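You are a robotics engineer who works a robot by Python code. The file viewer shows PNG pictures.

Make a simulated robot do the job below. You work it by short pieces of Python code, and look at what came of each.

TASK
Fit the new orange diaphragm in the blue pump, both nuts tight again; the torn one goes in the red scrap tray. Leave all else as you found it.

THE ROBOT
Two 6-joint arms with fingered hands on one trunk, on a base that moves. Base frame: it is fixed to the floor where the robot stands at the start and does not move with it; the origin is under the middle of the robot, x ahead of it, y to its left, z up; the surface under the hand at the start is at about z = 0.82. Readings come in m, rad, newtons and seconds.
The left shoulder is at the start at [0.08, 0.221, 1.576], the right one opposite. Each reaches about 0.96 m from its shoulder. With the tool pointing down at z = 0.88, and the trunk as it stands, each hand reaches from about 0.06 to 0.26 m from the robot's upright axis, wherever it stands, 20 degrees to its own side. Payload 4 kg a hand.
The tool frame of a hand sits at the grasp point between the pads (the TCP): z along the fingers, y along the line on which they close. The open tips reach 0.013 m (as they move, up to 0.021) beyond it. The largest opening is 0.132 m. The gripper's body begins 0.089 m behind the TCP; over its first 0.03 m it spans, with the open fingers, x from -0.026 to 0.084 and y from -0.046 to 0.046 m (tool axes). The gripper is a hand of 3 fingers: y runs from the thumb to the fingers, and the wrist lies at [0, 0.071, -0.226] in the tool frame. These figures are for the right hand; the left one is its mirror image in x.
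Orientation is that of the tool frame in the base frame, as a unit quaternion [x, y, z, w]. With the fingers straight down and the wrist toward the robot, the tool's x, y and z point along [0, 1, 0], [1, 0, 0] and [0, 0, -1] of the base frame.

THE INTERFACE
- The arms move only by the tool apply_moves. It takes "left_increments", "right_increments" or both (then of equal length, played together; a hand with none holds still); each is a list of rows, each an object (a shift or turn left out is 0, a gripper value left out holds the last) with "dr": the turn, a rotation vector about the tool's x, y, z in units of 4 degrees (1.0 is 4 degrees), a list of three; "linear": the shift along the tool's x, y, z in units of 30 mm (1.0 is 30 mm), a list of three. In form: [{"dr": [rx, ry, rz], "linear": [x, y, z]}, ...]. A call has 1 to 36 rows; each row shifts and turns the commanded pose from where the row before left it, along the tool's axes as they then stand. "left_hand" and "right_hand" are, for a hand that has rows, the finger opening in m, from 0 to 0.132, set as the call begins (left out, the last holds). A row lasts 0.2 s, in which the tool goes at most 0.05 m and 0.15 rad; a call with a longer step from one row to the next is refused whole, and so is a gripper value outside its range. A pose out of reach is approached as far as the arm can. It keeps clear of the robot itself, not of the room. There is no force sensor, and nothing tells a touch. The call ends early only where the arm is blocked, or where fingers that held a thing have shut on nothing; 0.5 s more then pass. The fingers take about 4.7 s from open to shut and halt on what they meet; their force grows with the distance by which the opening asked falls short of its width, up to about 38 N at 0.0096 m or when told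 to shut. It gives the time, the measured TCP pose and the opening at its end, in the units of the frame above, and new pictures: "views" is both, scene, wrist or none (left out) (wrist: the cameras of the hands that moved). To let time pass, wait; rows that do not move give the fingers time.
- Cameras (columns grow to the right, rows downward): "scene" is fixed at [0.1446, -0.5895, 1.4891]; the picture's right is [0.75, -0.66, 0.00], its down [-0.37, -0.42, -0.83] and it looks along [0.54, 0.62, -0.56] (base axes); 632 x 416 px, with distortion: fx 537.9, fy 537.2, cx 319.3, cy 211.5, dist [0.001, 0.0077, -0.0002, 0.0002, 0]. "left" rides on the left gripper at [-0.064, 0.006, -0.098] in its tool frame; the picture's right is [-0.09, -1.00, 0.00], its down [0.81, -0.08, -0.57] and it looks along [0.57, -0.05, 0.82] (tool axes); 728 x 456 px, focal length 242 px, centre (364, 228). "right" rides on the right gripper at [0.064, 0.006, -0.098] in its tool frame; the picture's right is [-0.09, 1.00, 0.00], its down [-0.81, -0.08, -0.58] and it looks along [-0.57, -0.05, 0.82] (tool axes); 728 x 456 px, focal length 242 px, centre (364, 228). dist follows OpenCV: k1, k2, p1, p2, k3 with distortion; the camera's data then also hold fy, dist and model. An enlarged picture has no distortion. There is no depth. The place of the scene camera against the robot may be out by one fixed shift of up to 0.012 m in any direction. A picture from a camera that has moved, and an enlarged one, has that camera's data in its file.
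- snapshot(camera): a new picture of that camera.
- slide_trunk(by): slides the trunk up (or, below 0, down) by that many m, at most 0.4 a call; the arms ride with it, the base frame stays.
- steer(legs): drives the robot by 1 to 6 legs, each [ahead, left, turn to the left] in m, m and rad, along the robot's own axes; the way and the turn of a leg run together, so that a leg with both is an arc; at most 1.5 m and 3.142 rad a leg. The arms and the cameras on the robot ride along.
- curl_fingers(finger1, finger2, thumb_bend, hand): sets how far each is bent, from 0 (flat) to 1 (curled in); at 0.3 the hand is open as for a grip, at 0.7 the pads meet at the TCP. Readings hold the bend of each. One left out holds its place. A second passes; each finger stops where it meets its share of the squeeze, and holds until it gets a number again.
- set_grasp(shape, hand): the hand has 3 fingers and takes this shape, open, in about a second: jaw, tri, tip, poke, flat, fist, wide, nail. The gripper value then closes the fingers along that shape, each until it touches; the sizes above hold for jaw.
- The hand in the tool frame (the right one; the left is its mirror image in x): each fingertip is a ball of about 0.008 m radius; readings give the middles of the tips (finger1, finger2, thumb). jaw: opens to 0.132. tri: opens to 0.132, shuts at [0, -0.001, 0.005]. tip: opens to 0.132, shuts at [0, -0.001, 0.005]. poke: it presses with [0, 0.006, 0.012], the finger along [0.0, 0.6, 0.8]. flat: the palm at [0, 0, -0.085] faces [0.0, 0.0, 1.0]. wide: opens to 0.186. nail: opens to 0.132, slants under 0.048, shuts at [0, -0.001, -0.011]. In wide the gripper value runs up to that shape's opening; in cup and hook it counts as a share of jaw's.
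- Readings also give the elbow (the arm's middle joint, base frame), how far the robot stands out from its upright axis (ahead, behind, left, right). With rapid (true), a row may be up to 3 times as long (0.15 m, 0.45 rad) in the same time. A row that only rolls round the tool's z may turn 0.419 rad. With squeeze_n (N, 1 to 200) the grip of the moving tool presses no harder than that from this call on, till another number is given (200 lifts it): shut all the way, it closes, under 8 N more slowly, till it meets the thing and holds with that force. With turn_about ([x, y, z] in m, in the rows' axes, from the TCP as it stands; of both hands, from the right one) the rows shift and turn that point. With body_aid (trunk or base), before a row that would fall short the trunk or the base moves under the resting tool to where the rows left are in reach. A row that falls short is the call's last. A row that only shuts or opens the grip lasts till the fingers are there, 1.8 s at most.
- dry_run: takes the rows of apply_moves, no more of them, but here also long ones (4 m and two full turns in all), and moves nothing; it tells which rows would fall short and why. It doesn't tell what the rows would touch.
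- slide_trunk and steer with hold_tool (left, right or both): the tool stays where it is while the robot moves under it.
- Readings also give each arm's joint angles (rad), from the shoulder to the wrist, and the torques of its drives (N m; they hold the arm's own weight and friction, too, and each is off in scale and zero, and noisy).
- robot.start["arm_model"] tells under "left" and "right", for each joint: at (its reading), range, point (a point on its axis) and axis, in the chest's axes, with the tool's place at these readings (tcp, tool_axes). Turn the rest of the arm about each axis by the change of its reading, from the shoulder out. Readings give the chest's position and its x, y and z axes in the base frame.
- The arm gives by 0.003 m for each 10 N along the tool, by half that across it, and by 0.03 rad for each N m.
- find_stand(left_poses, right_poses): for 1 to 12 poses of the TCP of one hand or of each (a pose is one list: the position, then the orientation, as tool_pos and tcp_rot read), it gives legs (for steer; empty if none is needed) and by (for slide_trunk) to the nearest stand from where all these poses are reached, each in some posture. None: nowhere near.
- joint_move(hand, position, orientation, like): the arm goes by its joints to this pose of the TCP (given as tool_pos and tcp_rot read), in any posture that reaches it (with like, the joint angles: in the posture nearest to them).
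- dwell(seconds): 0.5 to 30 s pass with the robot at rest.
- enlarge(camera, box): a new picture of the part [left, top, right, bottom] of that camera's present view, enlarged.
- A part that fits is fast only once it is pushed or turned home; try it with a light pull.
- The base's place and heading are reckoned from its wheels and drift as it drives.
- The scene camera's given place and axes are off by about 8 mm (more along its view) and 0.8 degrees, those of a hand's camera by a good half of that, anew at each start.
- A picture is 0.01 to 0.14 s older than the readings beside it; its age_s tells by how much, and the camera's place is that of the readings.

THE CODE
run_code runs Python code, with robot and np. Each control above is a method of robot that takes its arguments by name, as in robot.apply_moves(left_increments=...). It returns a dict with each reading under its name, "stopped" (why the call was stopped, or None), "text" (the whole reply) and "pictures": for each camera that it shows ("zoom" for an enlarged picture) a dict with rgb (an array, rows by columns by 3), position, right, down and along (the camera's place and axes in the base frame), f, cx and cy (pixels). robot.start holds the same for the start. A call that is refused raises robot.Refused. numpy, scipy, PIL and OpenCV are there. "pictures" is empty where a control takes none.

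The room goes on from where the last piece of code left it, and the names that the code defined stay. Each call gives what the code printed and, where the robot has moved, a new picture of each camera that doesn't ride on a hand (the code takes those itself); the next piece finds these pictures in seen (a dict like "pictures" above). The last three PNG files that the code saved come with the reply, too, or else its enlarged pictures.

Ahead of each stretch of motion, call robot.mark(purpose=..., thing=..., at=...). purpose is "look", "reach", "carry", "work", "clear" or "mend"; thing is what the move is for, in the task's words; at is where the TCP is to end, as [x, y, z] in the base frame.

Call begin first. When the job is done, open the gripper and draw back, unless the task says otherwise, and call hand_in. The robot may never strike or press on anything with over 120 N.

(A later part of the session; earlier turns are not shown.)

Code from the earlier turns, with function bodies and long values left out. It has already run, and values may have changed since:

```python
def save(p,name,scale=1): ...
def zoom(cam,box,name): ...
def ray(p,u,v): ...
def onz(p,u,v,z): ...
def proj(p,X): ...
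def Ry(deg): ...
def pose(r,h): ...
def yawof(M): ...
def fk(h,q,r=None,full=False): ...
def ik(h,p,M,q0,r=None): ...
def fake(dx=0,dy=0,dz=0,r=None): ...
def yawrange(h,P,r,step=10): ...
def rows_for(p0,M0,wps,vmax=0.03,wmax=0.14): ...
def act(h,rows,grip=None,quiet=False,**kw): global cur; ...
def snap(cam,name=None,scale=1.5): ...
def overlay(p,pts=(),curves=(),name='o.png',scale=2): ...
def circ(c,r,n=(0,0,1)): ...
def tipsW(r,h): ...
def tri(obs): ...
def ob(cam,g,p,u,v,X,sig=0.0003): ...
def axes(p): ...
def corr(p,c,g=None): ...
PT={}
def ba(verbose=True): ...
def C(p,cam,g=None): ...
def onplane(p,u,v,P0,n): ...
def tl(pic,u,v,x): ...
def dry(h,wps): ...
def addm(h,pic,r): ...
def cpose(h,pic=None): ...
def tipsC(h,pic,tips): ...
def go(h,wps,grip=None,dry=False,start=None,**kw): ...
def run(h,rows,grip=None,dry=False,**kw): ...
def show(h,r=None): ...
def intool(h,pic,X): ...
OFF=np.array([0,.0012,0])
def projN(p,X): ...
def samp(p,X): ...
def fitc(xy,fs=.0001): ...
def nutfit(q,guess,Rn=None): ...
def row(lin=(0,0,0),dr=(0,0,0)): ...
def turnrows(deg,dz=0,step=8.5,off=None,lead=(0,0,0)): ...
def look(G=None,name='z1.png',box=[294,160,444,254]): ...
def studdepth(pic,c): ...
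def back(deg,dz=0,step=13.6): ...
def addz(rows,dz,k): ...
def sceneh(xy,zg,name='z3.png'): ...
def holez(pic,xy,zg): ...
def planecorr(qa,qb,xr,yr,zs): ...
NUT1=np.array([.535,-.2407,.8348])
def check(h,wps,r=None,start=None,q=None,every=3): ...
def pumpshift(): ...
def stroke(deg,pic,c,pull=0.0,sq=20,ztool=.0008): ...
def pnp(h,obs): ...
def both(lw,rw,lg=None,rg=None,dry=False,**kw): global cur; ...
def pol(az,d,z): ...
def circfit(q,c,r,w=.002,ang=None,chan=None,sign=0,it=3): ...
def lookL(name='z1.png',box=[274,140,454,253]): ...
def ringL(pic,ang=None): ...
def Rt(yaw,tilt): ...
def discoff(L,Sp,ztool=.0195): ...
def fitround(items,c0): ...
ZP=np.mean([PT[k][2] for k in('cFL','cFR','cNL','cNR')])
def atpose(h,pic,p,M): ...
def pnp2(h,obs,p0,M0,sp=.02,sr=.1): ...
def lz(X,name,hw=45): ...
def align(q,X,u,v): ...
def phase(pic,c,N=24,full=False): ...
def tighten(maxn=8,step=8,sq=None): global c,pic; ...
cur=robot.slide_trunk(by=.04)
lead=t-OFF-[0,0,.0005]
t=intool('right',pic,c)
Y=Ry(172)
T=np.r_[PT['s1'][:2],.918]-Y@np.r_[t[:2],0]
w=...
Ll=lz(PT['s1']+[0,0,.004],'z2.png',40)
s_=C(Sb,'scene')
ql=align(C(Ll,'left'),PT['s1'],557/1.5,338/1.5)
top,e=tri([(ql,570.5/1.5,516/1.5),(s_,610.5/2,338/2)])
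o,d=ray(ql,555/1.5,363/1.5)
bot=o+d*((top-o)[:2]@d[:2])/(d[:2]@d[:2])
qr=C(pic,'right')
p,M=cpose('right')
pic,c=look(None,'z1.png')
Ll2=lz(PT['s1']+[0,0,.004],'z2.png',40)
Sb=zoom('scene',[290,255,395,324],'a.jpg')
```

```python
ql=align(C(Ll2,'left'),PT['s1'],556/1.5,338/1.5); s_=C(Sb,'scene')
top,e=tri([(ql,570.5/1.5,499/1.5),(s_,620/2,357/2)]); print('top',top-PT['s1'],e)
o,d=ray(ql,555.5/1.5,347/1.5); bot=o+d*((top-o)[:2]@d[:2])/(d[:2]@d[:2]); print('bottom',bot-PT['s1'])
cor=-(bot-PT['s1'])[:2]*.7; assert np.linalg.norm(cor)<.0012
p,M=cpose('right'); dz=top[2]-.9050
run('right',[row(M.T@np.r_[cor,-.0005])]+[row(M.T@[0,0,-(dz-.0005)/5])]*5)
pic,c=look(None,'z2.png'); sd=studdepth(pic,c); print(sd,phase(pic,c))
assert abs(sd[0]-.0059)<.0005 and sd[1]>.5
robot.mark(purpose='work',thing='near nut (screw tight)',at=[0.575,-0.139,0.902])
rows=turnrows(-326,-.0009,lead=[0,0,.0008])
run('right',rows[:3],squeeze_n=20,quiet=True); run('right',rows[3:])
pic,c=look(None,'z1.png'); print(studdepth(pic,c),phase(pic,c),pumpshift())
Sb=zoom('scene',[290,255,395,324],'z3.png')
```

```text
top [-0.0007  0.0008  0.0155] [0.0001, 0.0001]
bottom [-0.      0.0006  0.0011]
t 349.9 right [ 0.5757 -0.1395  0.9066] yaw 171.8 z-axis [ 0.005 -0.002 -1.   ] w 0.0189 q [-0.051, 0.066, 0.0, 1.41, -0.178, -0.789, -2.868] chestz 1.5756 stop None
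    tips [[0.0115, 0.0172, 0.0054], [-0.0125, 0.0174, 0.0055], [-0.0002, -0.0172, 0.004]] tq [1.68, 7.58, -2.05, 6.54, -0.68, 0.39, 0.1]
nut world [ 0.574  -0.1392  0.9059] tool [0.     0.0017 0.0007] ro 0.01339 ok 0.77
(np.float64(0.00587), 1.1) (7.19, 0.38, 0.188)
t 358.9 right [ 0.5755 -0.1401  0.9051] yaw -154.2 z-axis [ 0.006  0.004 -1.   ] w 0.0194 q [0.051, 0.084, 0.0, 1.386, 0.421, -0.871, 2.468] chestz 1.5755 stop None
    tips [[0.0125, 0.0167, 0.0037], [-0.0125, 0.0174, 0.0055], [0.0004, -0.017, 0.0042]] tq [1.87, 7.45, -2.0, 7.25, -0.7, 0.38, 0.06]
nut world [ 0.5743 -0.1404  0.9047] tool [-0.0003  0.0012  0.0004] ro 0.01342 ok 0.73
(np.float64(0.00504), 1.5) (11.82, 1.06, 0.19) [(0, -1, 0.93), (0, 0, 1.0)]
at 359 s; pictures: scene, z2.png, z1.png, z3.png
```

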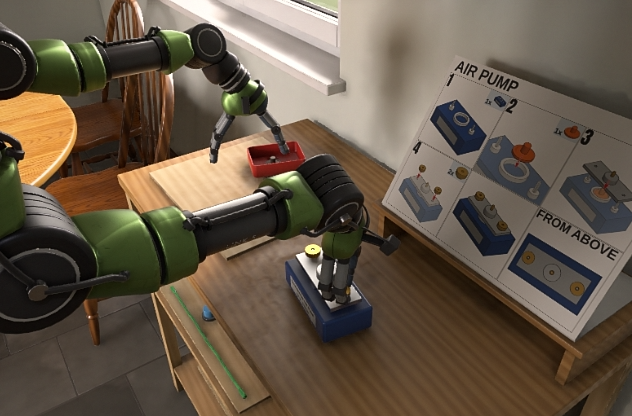

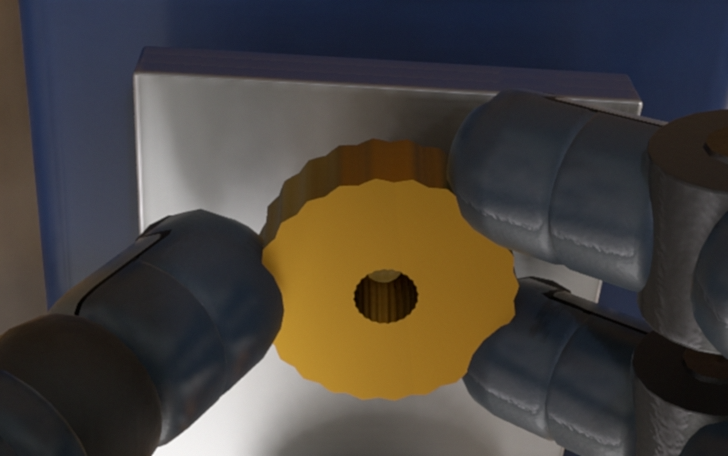

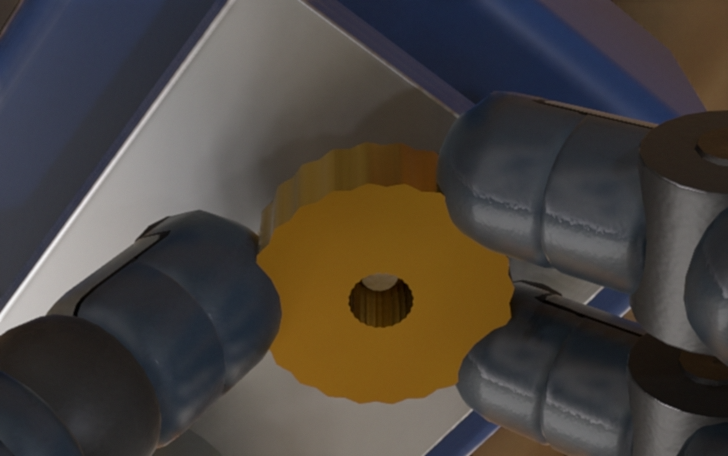

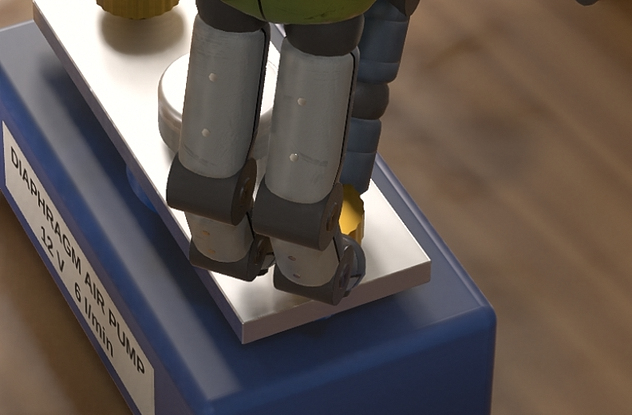

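```python
for i in range(3):
    run('right',back(326,dz=.0008 if i==0 else 0),grip=0.031)
    pic,c=look(name='z2.png'); print(studdepth(pic,c),phase(pic,c))
    stroke(-326,pic,c,ztool=.001)
    pic,c=look(name='z1.png'); sd=studdepth(pic,c); print('==',sd,phase(pic,c),pumpshift())
    assert abs(sd[0]-(.00504-.00088*(i+1)))<.0004
Sb=zoom('scene',[270,230,390,350],'z3.png')
```

```text
t 365.6 right [ 0.5748 -0.1382  0.905 ] yaw 171.9 z-axis [ 0.006  0.001 -1.   ] w 0.0301 q [-0.051, 0.065, 0.0, 1.41, -0.176, -0.785, -2.868] chestz 1.5755 stop None
    tips [[0.012, 0.0236, 0.005], [-0.0124, 0.0236, 0.005], [0.0001, -0.024, 0.0039]] tq [2.01, 8.24, -1.94, 7.24, -0.5, 0.46, 0.12]
nut world [ 0.5738 -0.1382  0.9047] tool [0.0002 0.001  0.0004] ro 0.01342 ok 1.00
(np.float64(0.00506), 1.5) (12.05, 5.16, 0.19)
lead [ 0.0002 -0.0002 -0.0006]
pump [(0, -1, 0.94), (0, 0, 1.0)]
t 376.0 right [ 0.5762 -0.139   0.906 ] yaw -154.3 z-axis [ 0.001 -0.003 -1.   ] w 0.0188 q [0.049, 0.086, 0.0, 1.384, 0.41, -0.873, 2.475] chestz 1.5758 stop None
    tips [[0.0115, 0.0156, 0.0044], [-0.0122, 0.0164, 0.0058], [0.0005, -0.0182, 0.0027]] tq [2.25, 10.93, -1.86, 9.78, -0.7, 0.82, 0.02]
nut world [ 0.575  -0.1388  0.9056] tool [-0.0006  0.001   0.0004] ro 0.01342 ok 0.74
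== (np.float64(0.00417), 2.3) (0.0, 4.31, 0.176) [(0, -1, 0.94), (0, 0, 1.0)]
t 382.7 right [ 0.5759 -0.1397  0.9067] yaw 171.6 z-axis [ 0.005 -0.004 -1.   ] w 0.03 q [-0.052, 0.065, 0.0, 1.41, -0.183, -0.787, -2.861] chestz 1.5758 stop None
    tips [[0.0123, 0.0224, 0.0064], [-0.0122, 0.0232, 0.0048], [-0.0002, -0.0236, 0.0033]] tq [1.76, 9.62, -1.74, 7.57, -0.47, 0.26, -0.03]
nut world [ 0.5744 -0.1391  0.9046] tool [-0.0004  0.0016  0.0021] ro 0.01319 ok 1.00
(np.float64(0.00416), 2.0) (0.15, 8.53, 0.19)
lead [-0.0004  0.0004  0.0011]
pump [(0, -1, 0.94), (0, 0, 1.0)]
t 392.5 right [ 0.5756 -0.1387  0.9049] yaw -154.1 z-axis [ 0.002 -0.001 -1.   ] w 0.0188 q [0.047, 0.082, 0.0, 1.386, 0.412, -0.869, 2.471] chestz 1.5759 stop None
    tips [[0.0122, 0.015, 0.0046], [-0.012, 0.0163, 0.0055], [-0.0005, -0.0173, 0.0025]] tq [1.2, 8.96, -1.83, 8.35, -0.24, 0.23, 0.22]
nut world [ 0.575  -0.1393  0.9044] tool [0.0003 0.0008 0.0004] ro 0.01341 ok 0.74
== (np.float64(0.00324), 2.7) (3.84, 7.93, 0.177) [(0, -1, 0.93), (0, 0, 1.0)]
t 399.0 right [ 0.5752 -0.1392  0.9042] yaw 171.5 z-axis [ 0.002 -0.005 -1.   ] w 0.0314 q [-0.056, 0.066, 0.0, 1.405, -0.192, -0.789, -2.85] chestz 1.576 stop None
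    tips [[0.0123, 0.0232, 0.0049], [-0.0122, 0.023, 0.0058], [-0.0001, -0.0238, 0.0039]] tq [1.51, 9.13, -1.34, 8.6, -0.47, 0.44, 0.04]
nut world [ 0.5744 -0.1395  0.9032] tool [0.0004 0.0008 0.001 ] ro 0.01334 ok 1.00
(np.float64(0.00326), 2.4) (3.82, 12.37, 0.191)
lead [ 0.0004 -0.0004 -0.    ]
pump [(0, -1, 0.94), (0, 0, 1.0)]
t 409.7 right [ 0.5755 -0.1402  0.9044] yaw -154.6 z-axis [ 0.     0.002 -1.   ] w 0.0202 q [0.049, 0.084, 0.0, 1.382, 0.412, -0.867, 2.478] chestz 1.576 stop None
    tips [[0.0121, 0.0149, 0.0054], [-0.0114, 0.0166, 0.005], [0.0003, -0.0179, 0.0025]] tq [-0.05, 10.04, -2.03, 9.31, 0.5, 0.22, 0.44]
nut world [ 0.5747 -0.1395  0.903 ] tool [-0.0009  0.0004  0.0014] ro 0.01329 ok 0.77
== (np.float64(0.0024), 3.2) (13.84, 3.4, 0.181) [(1, -1, 0.94), (1, 0, 1.0)]
at 410 s; pictures: scene, z2.png, z1.png, z3.png
```

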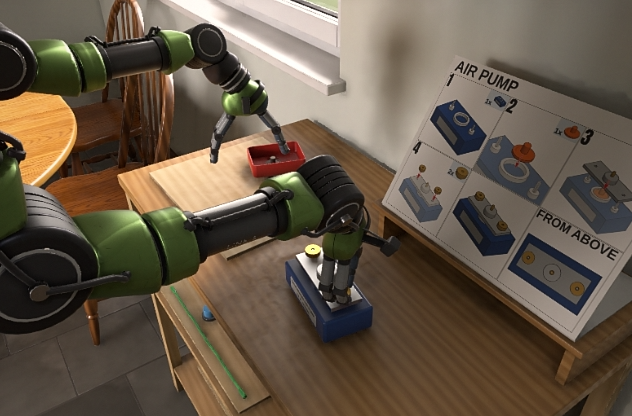

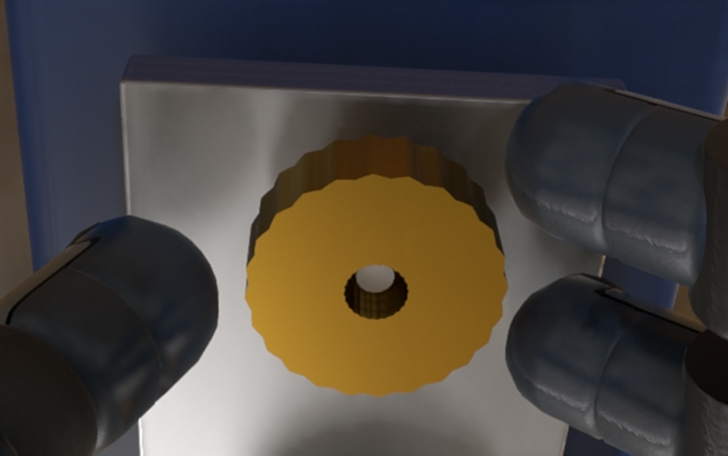

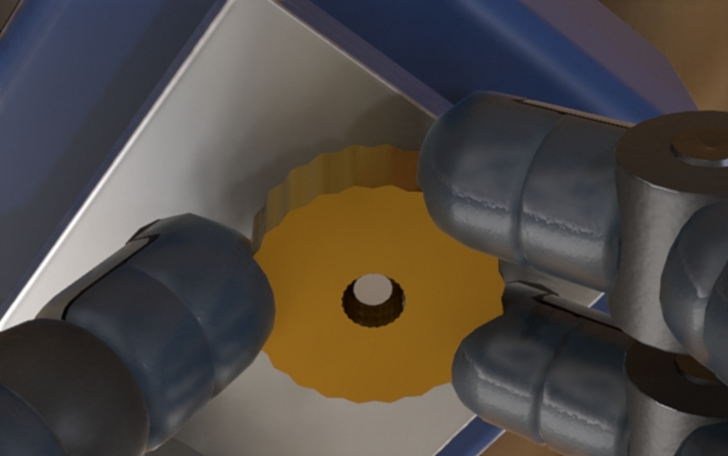

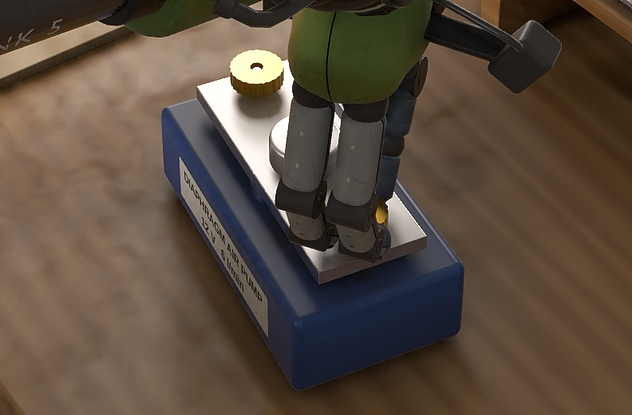

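```python
run('right',back(270),grip=0.031)
pic,c=look(name='z2.png'); print(studdepth(pic,c),phase(pic,c))
stroke(-185,pic,c,ztool=.001,sq=20)
pic,c=look(name='z1.png'); ps=pumpshift(); print('==',studdepth(pic,c),phase(pic,c),ps)
assert not any(m>.8 and max(abs(a),abs(b))>4 for a,b,m in ps)
tighten(8,sq=15); show('right')
Sb=zoom('scene',[270,230,390,350],'z3.png')
```

```text
t 415.4 right [ 0.5757 -0.1402  0.9064] yaw 115.6 z-axis [ 0.004 -0.002 -1.   ] w 0.0316 q [-0.166, 0.192, 0.0, 1.25, -0.702, -1.286, -1.698] chestz 1.5763 stop None
    tips [[0.0124, 0.0228, 0.0056], [-0.0119, 0.023, 0.0048], [-0.0004, -0.0247, 0.0049]] tq [1.55, 10.78, -1.72, 6.88, -0.94, 0.03, 0.09]
nut world [ 0.5754 -0.1398  0.9037] tool [0.     0.0005 0.0027] ro 0.01312 ok 1.00
(np.float64(0.00236), 3.4) (13.04, 2.45, 0.191)
lead [ 0.     -0.0007  0.0017]
pump [(1, -1, 0.95), (1, 0, 1.0)]
t 421.7 right [ 0.5747 -0.1372  0.9034] yaw -69.0 z-axis [-0.001  0.001 -1.   ] w 0.0206 q [0.11, 0.367, 0.0, 0.997, 0.614, -1.698, 1.066] chestz 1.576 stop None
    tips [[0.0125, 0.0141, 0.0051], [-0.0114, 0.0159, 0.0046], [0.0006, -0.0176, 0.0026]] tq [4.6, 12.3, -1.71, 6.38, -1.07, -0.88, 0.68]
nut world [ 0.5744 -0.138   0.9031] tool [-0.0006  0.0007  0.0003] ro 0.01343 ok 0.72
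== (np.float64(0.00195), 3.3) (12.23, 6.25, 0.177) [(1, -1, 0.95), (1, 0, 1.0)]
nut world [ 0.5753 -0.1385  0.9014] tool [-0.0008  0.0007  0.001 ] ro 0.01334 ok 0.74
0 hand 8.1 nut 7.4 tot 7.4 (4.81, 6.97, 0.177) (np.float64(0.00191), 2.9) [(1, -1, 0.95), (1, 0, 1.0)] [2.82, 11.17, -1.44, 6.92, -0.44, -0.98, 0.63] 0.0197 None
nut world [ 0.5752 -0.1385  0.9018] tool [-0.0009  0.0006  0.0009] ro 0.01335 ok 0.74
1 hand 8.0 nut 6.9 tot 14.3 (12.89, 8.09, 0.17) (np.float64(0.00189), 2.3) [(1, -1, 0.95), (1, 0, 1.0)] [3.03, 11.56, -1.47, 6.86, -0.37, -0.9, 0.7] 0.0203 None
nut world [ 0.5745 -0.1385  0.9017] tool [-0.0009  0.0006  0.001 ] ro 0.01335 ok 0.74
2 hand 8.1 nut 4.6 tot 18.9 (8.34, 11.61, 0.179) (np.float64(0.00192), 2.5) [(1, -1, 0.95), (1, 0, 1.0)] [2.25, 8.98, -2.14, 5.37, -0.23, -1.05, 0.68] 0.0198 None
nut world [ 0.575  -0.1383  0.9006] tool [-0.0008  0.0006  0.0011] ro 0.01333 ok 0.74
3 hand 8.1 nut 4.3 tot 23.2 (4.04, 0.42, 0.193) (np.float64(0.00189), 1.9) [(1, -1, 0.95), (1, 0, 1.0)] [2.29, 9.21, -1.39, 6.38, -0.14, -0.88, 0.66] 0.0198 None
nut world [ 0.5752 -0.1387  0.9026] tool [-0.0005  0.0006  0.0013] ro 0.01330 ok 0.75
4 hand 7.9 nut 3.7 tot 26.9 (0.35, 4.59, 0.197) (np.float64(0.0019), 1.9) [(1, -1, 0.94), (1, 0, 1.0)] [1.43, 9.13, -1.65, 5.79, -0.11, -0.71, 0.69] 0.0199 None
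nut world [ 0.575  -0.138   0.9013] tool [-0.0006  0.0005  0.0013] ro 0.01331 ok 0.76
5 hand 7.9 nut 5.5 tot 32.4 (9.85, 7.02, 0.187) (np.float64(0.00189), 1.8) [(1, -1, 0.94), (1, 0, 1.0)] [2.21, 9.65, -1.34, 6.99, -0.47, -0.26, 0.36] 0.0206 None
nut world [ 0.5764 -0.1385  0.9014] tool [-0.001   0.0009  0.0013] ro 0.01330 ok 0.77
6 hand 7.9 nut 2.0 tot 34.4 (7.83, 12.92, 0.174) (np.float64(0.00185), 2.1) [(1, -1, 0.94), (1, 0, 1.0)] [1.94, 9.8, -2.18, 7.44, -0.27, -0.15, 0.42] 0.0208 None
t 426.8 right [ 0.5777 -0.1383  0.9026] yaw -125.1 z-axis [-0.001 -0.001 -1.   ] w 0.0208 q [0.108, 0.161, 0.0, 1.286, 0.663, -1.154, 1.888] chestz 1.5757 stop None
    tips [[0.0122, 0.015, 0.0037], [-0.012, 0.0171, 0.0046], [0.0006, -0.0176, 0.0026]] tq [1.94, 9.8, -2.18, 7.44, -0.27, -0.15, 0.42]
at 427 s; pictures: scene, z2.png, z1.png, z3.png
```

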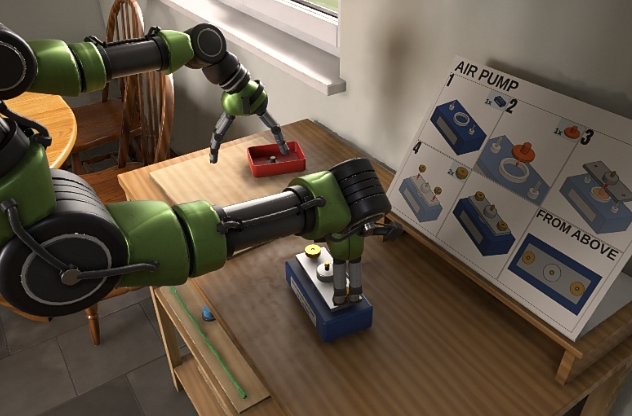

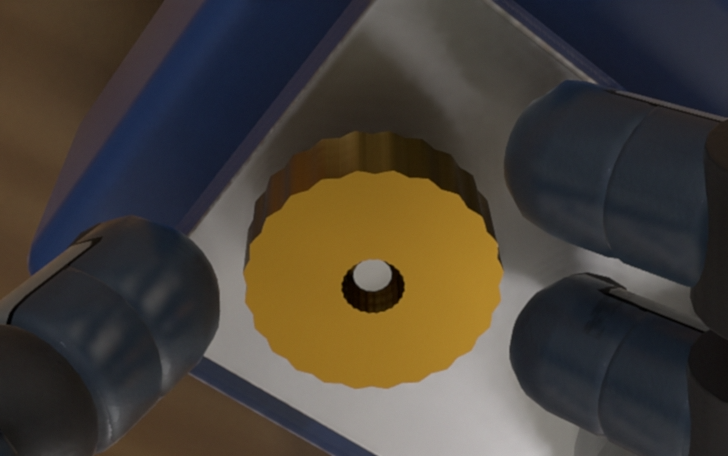

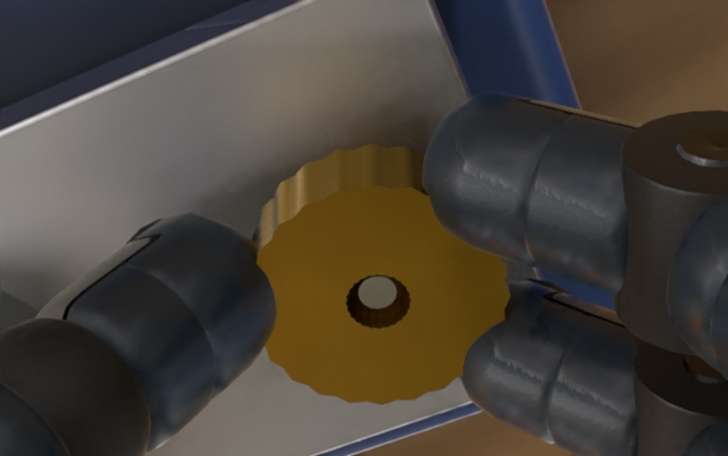

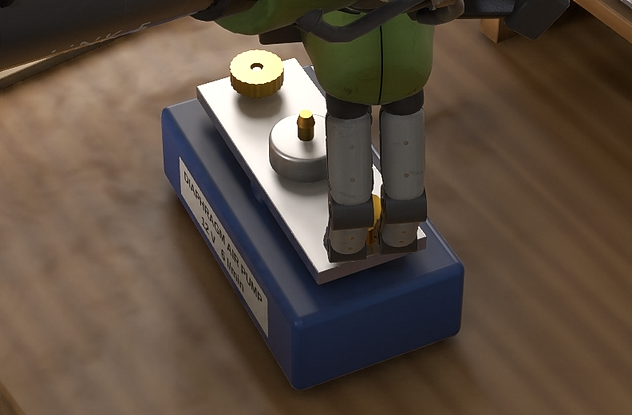

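```python
robot.mark(purpose='clear',thing='near nut',at=[.57,-.26,.99])
run('right',[row(),row(),row([0,0,-.002]),row([0,0,-.008]),row([0,0,-.015]),row([0,0,-.02])],grip=0.033)
pic,c=look(np.array([.575,-.139,.902]),'a.jpg',[284,120,444,220]); print(studdepth(pic,c),phase(pic,c))
p,M=cpose('right')
go('right',[(p+[0,-.015,.025],M,.02),([.575,-.27,1.0],M,.025)],grip=0.132,squeeze_n=200)
print(pumpshift())
Sb=zoom('scene',[270,230,390,350],'z1.png')
Ll=lz(PT['ring']+[0,0,.01],'z2.png',60)
Sb=zoom('scene',[220,110,330,185],'z3.png')
```

```text
t 429.4 right [ 0.5759 -0.1401  0.9469] yaw -125.5 z-axis [-0.  0. -1.] w 0.0342 q [0.11, 0.134, 0.0, 1.447, 0.63, -1.26, 1.981] chestz 1.5755 stop None
    tips [[0.0113, 0.0242, 0.0052], [-0.0116, 0.0237, 0.005], [0.0008, -0.0262, 0.0039]] tq [0.75, 10.94, -1.95, 7.55, 0.02, 0.12, 0.26]
nut world [ 0.5758 -0.1393  0.9019] tool [-0.0005 -0.0006  0.045 ] ro 0.01333 ok 1.00
(np.float64(0.00199), 1.9) (8.54, 14.04, 0.181)
t 431.3 right [ 0.5746 -0.2676  1.    ] yaw -125.4 z-axis [ 0.     0.001 -1.   ] w 0.1317 q [0.391, 0.215, 0.0, 1.499, 0.679, -1.534, 1.836] chestz 1.5756 stop None
    tips [[0.0123, 0.0746, 0.0059], [-0.012, 0.0744, 0.0057], [0.0004, -0.0749, 0.0036]] tq [1.59, 12.3, -1.63, 7.77, 0.05, 0.08, 0.06]
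[(1, -1, 0.93), (1, 0, 1.0)]
at 431 s; pictures: scene, z1.png, z2.png, z3.png
```

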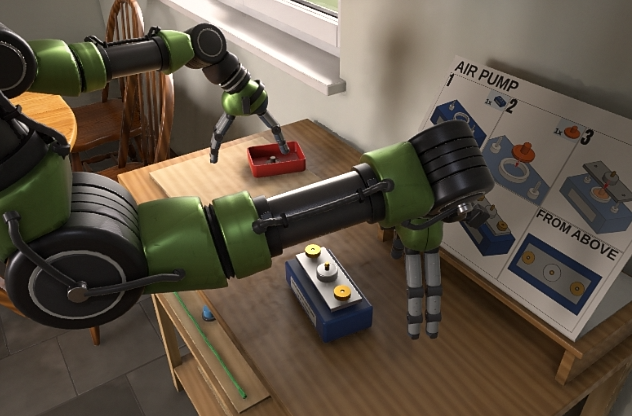

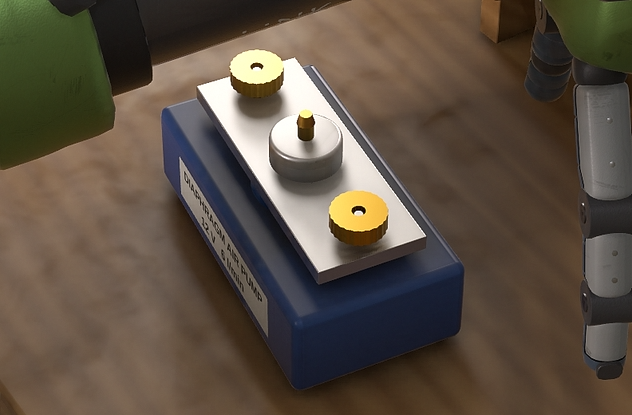

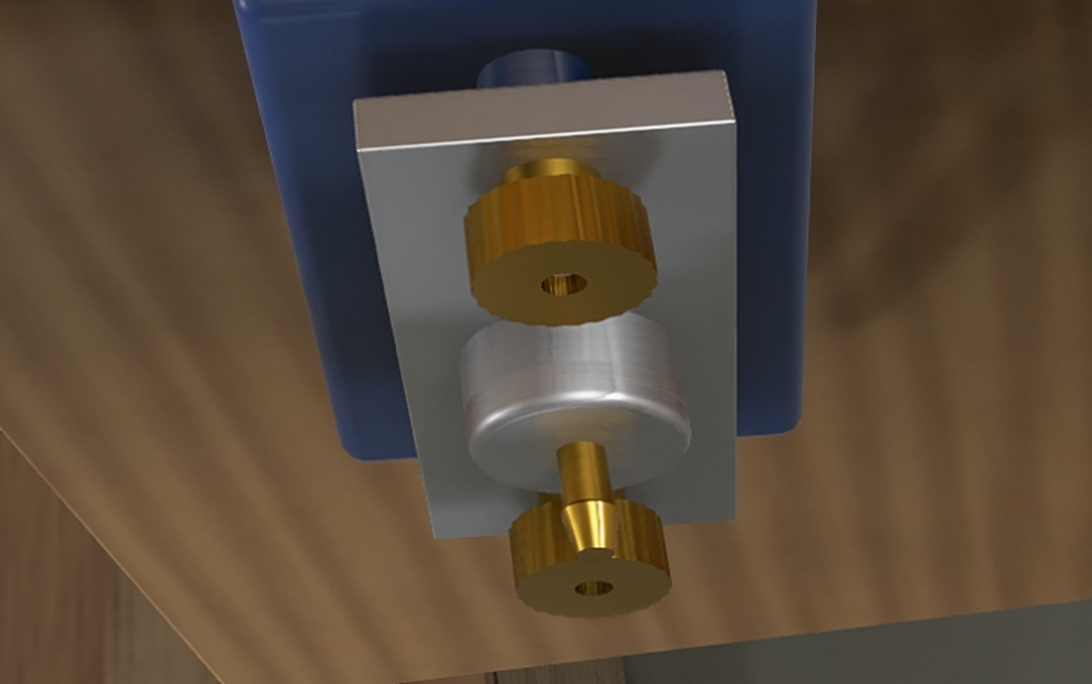

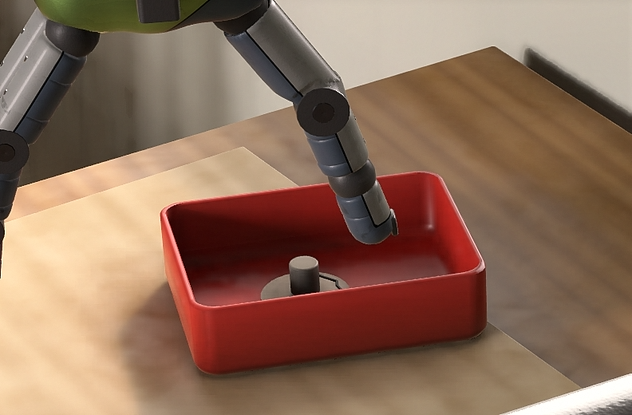

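Request:
hand_in()

```text
Handed in.
```

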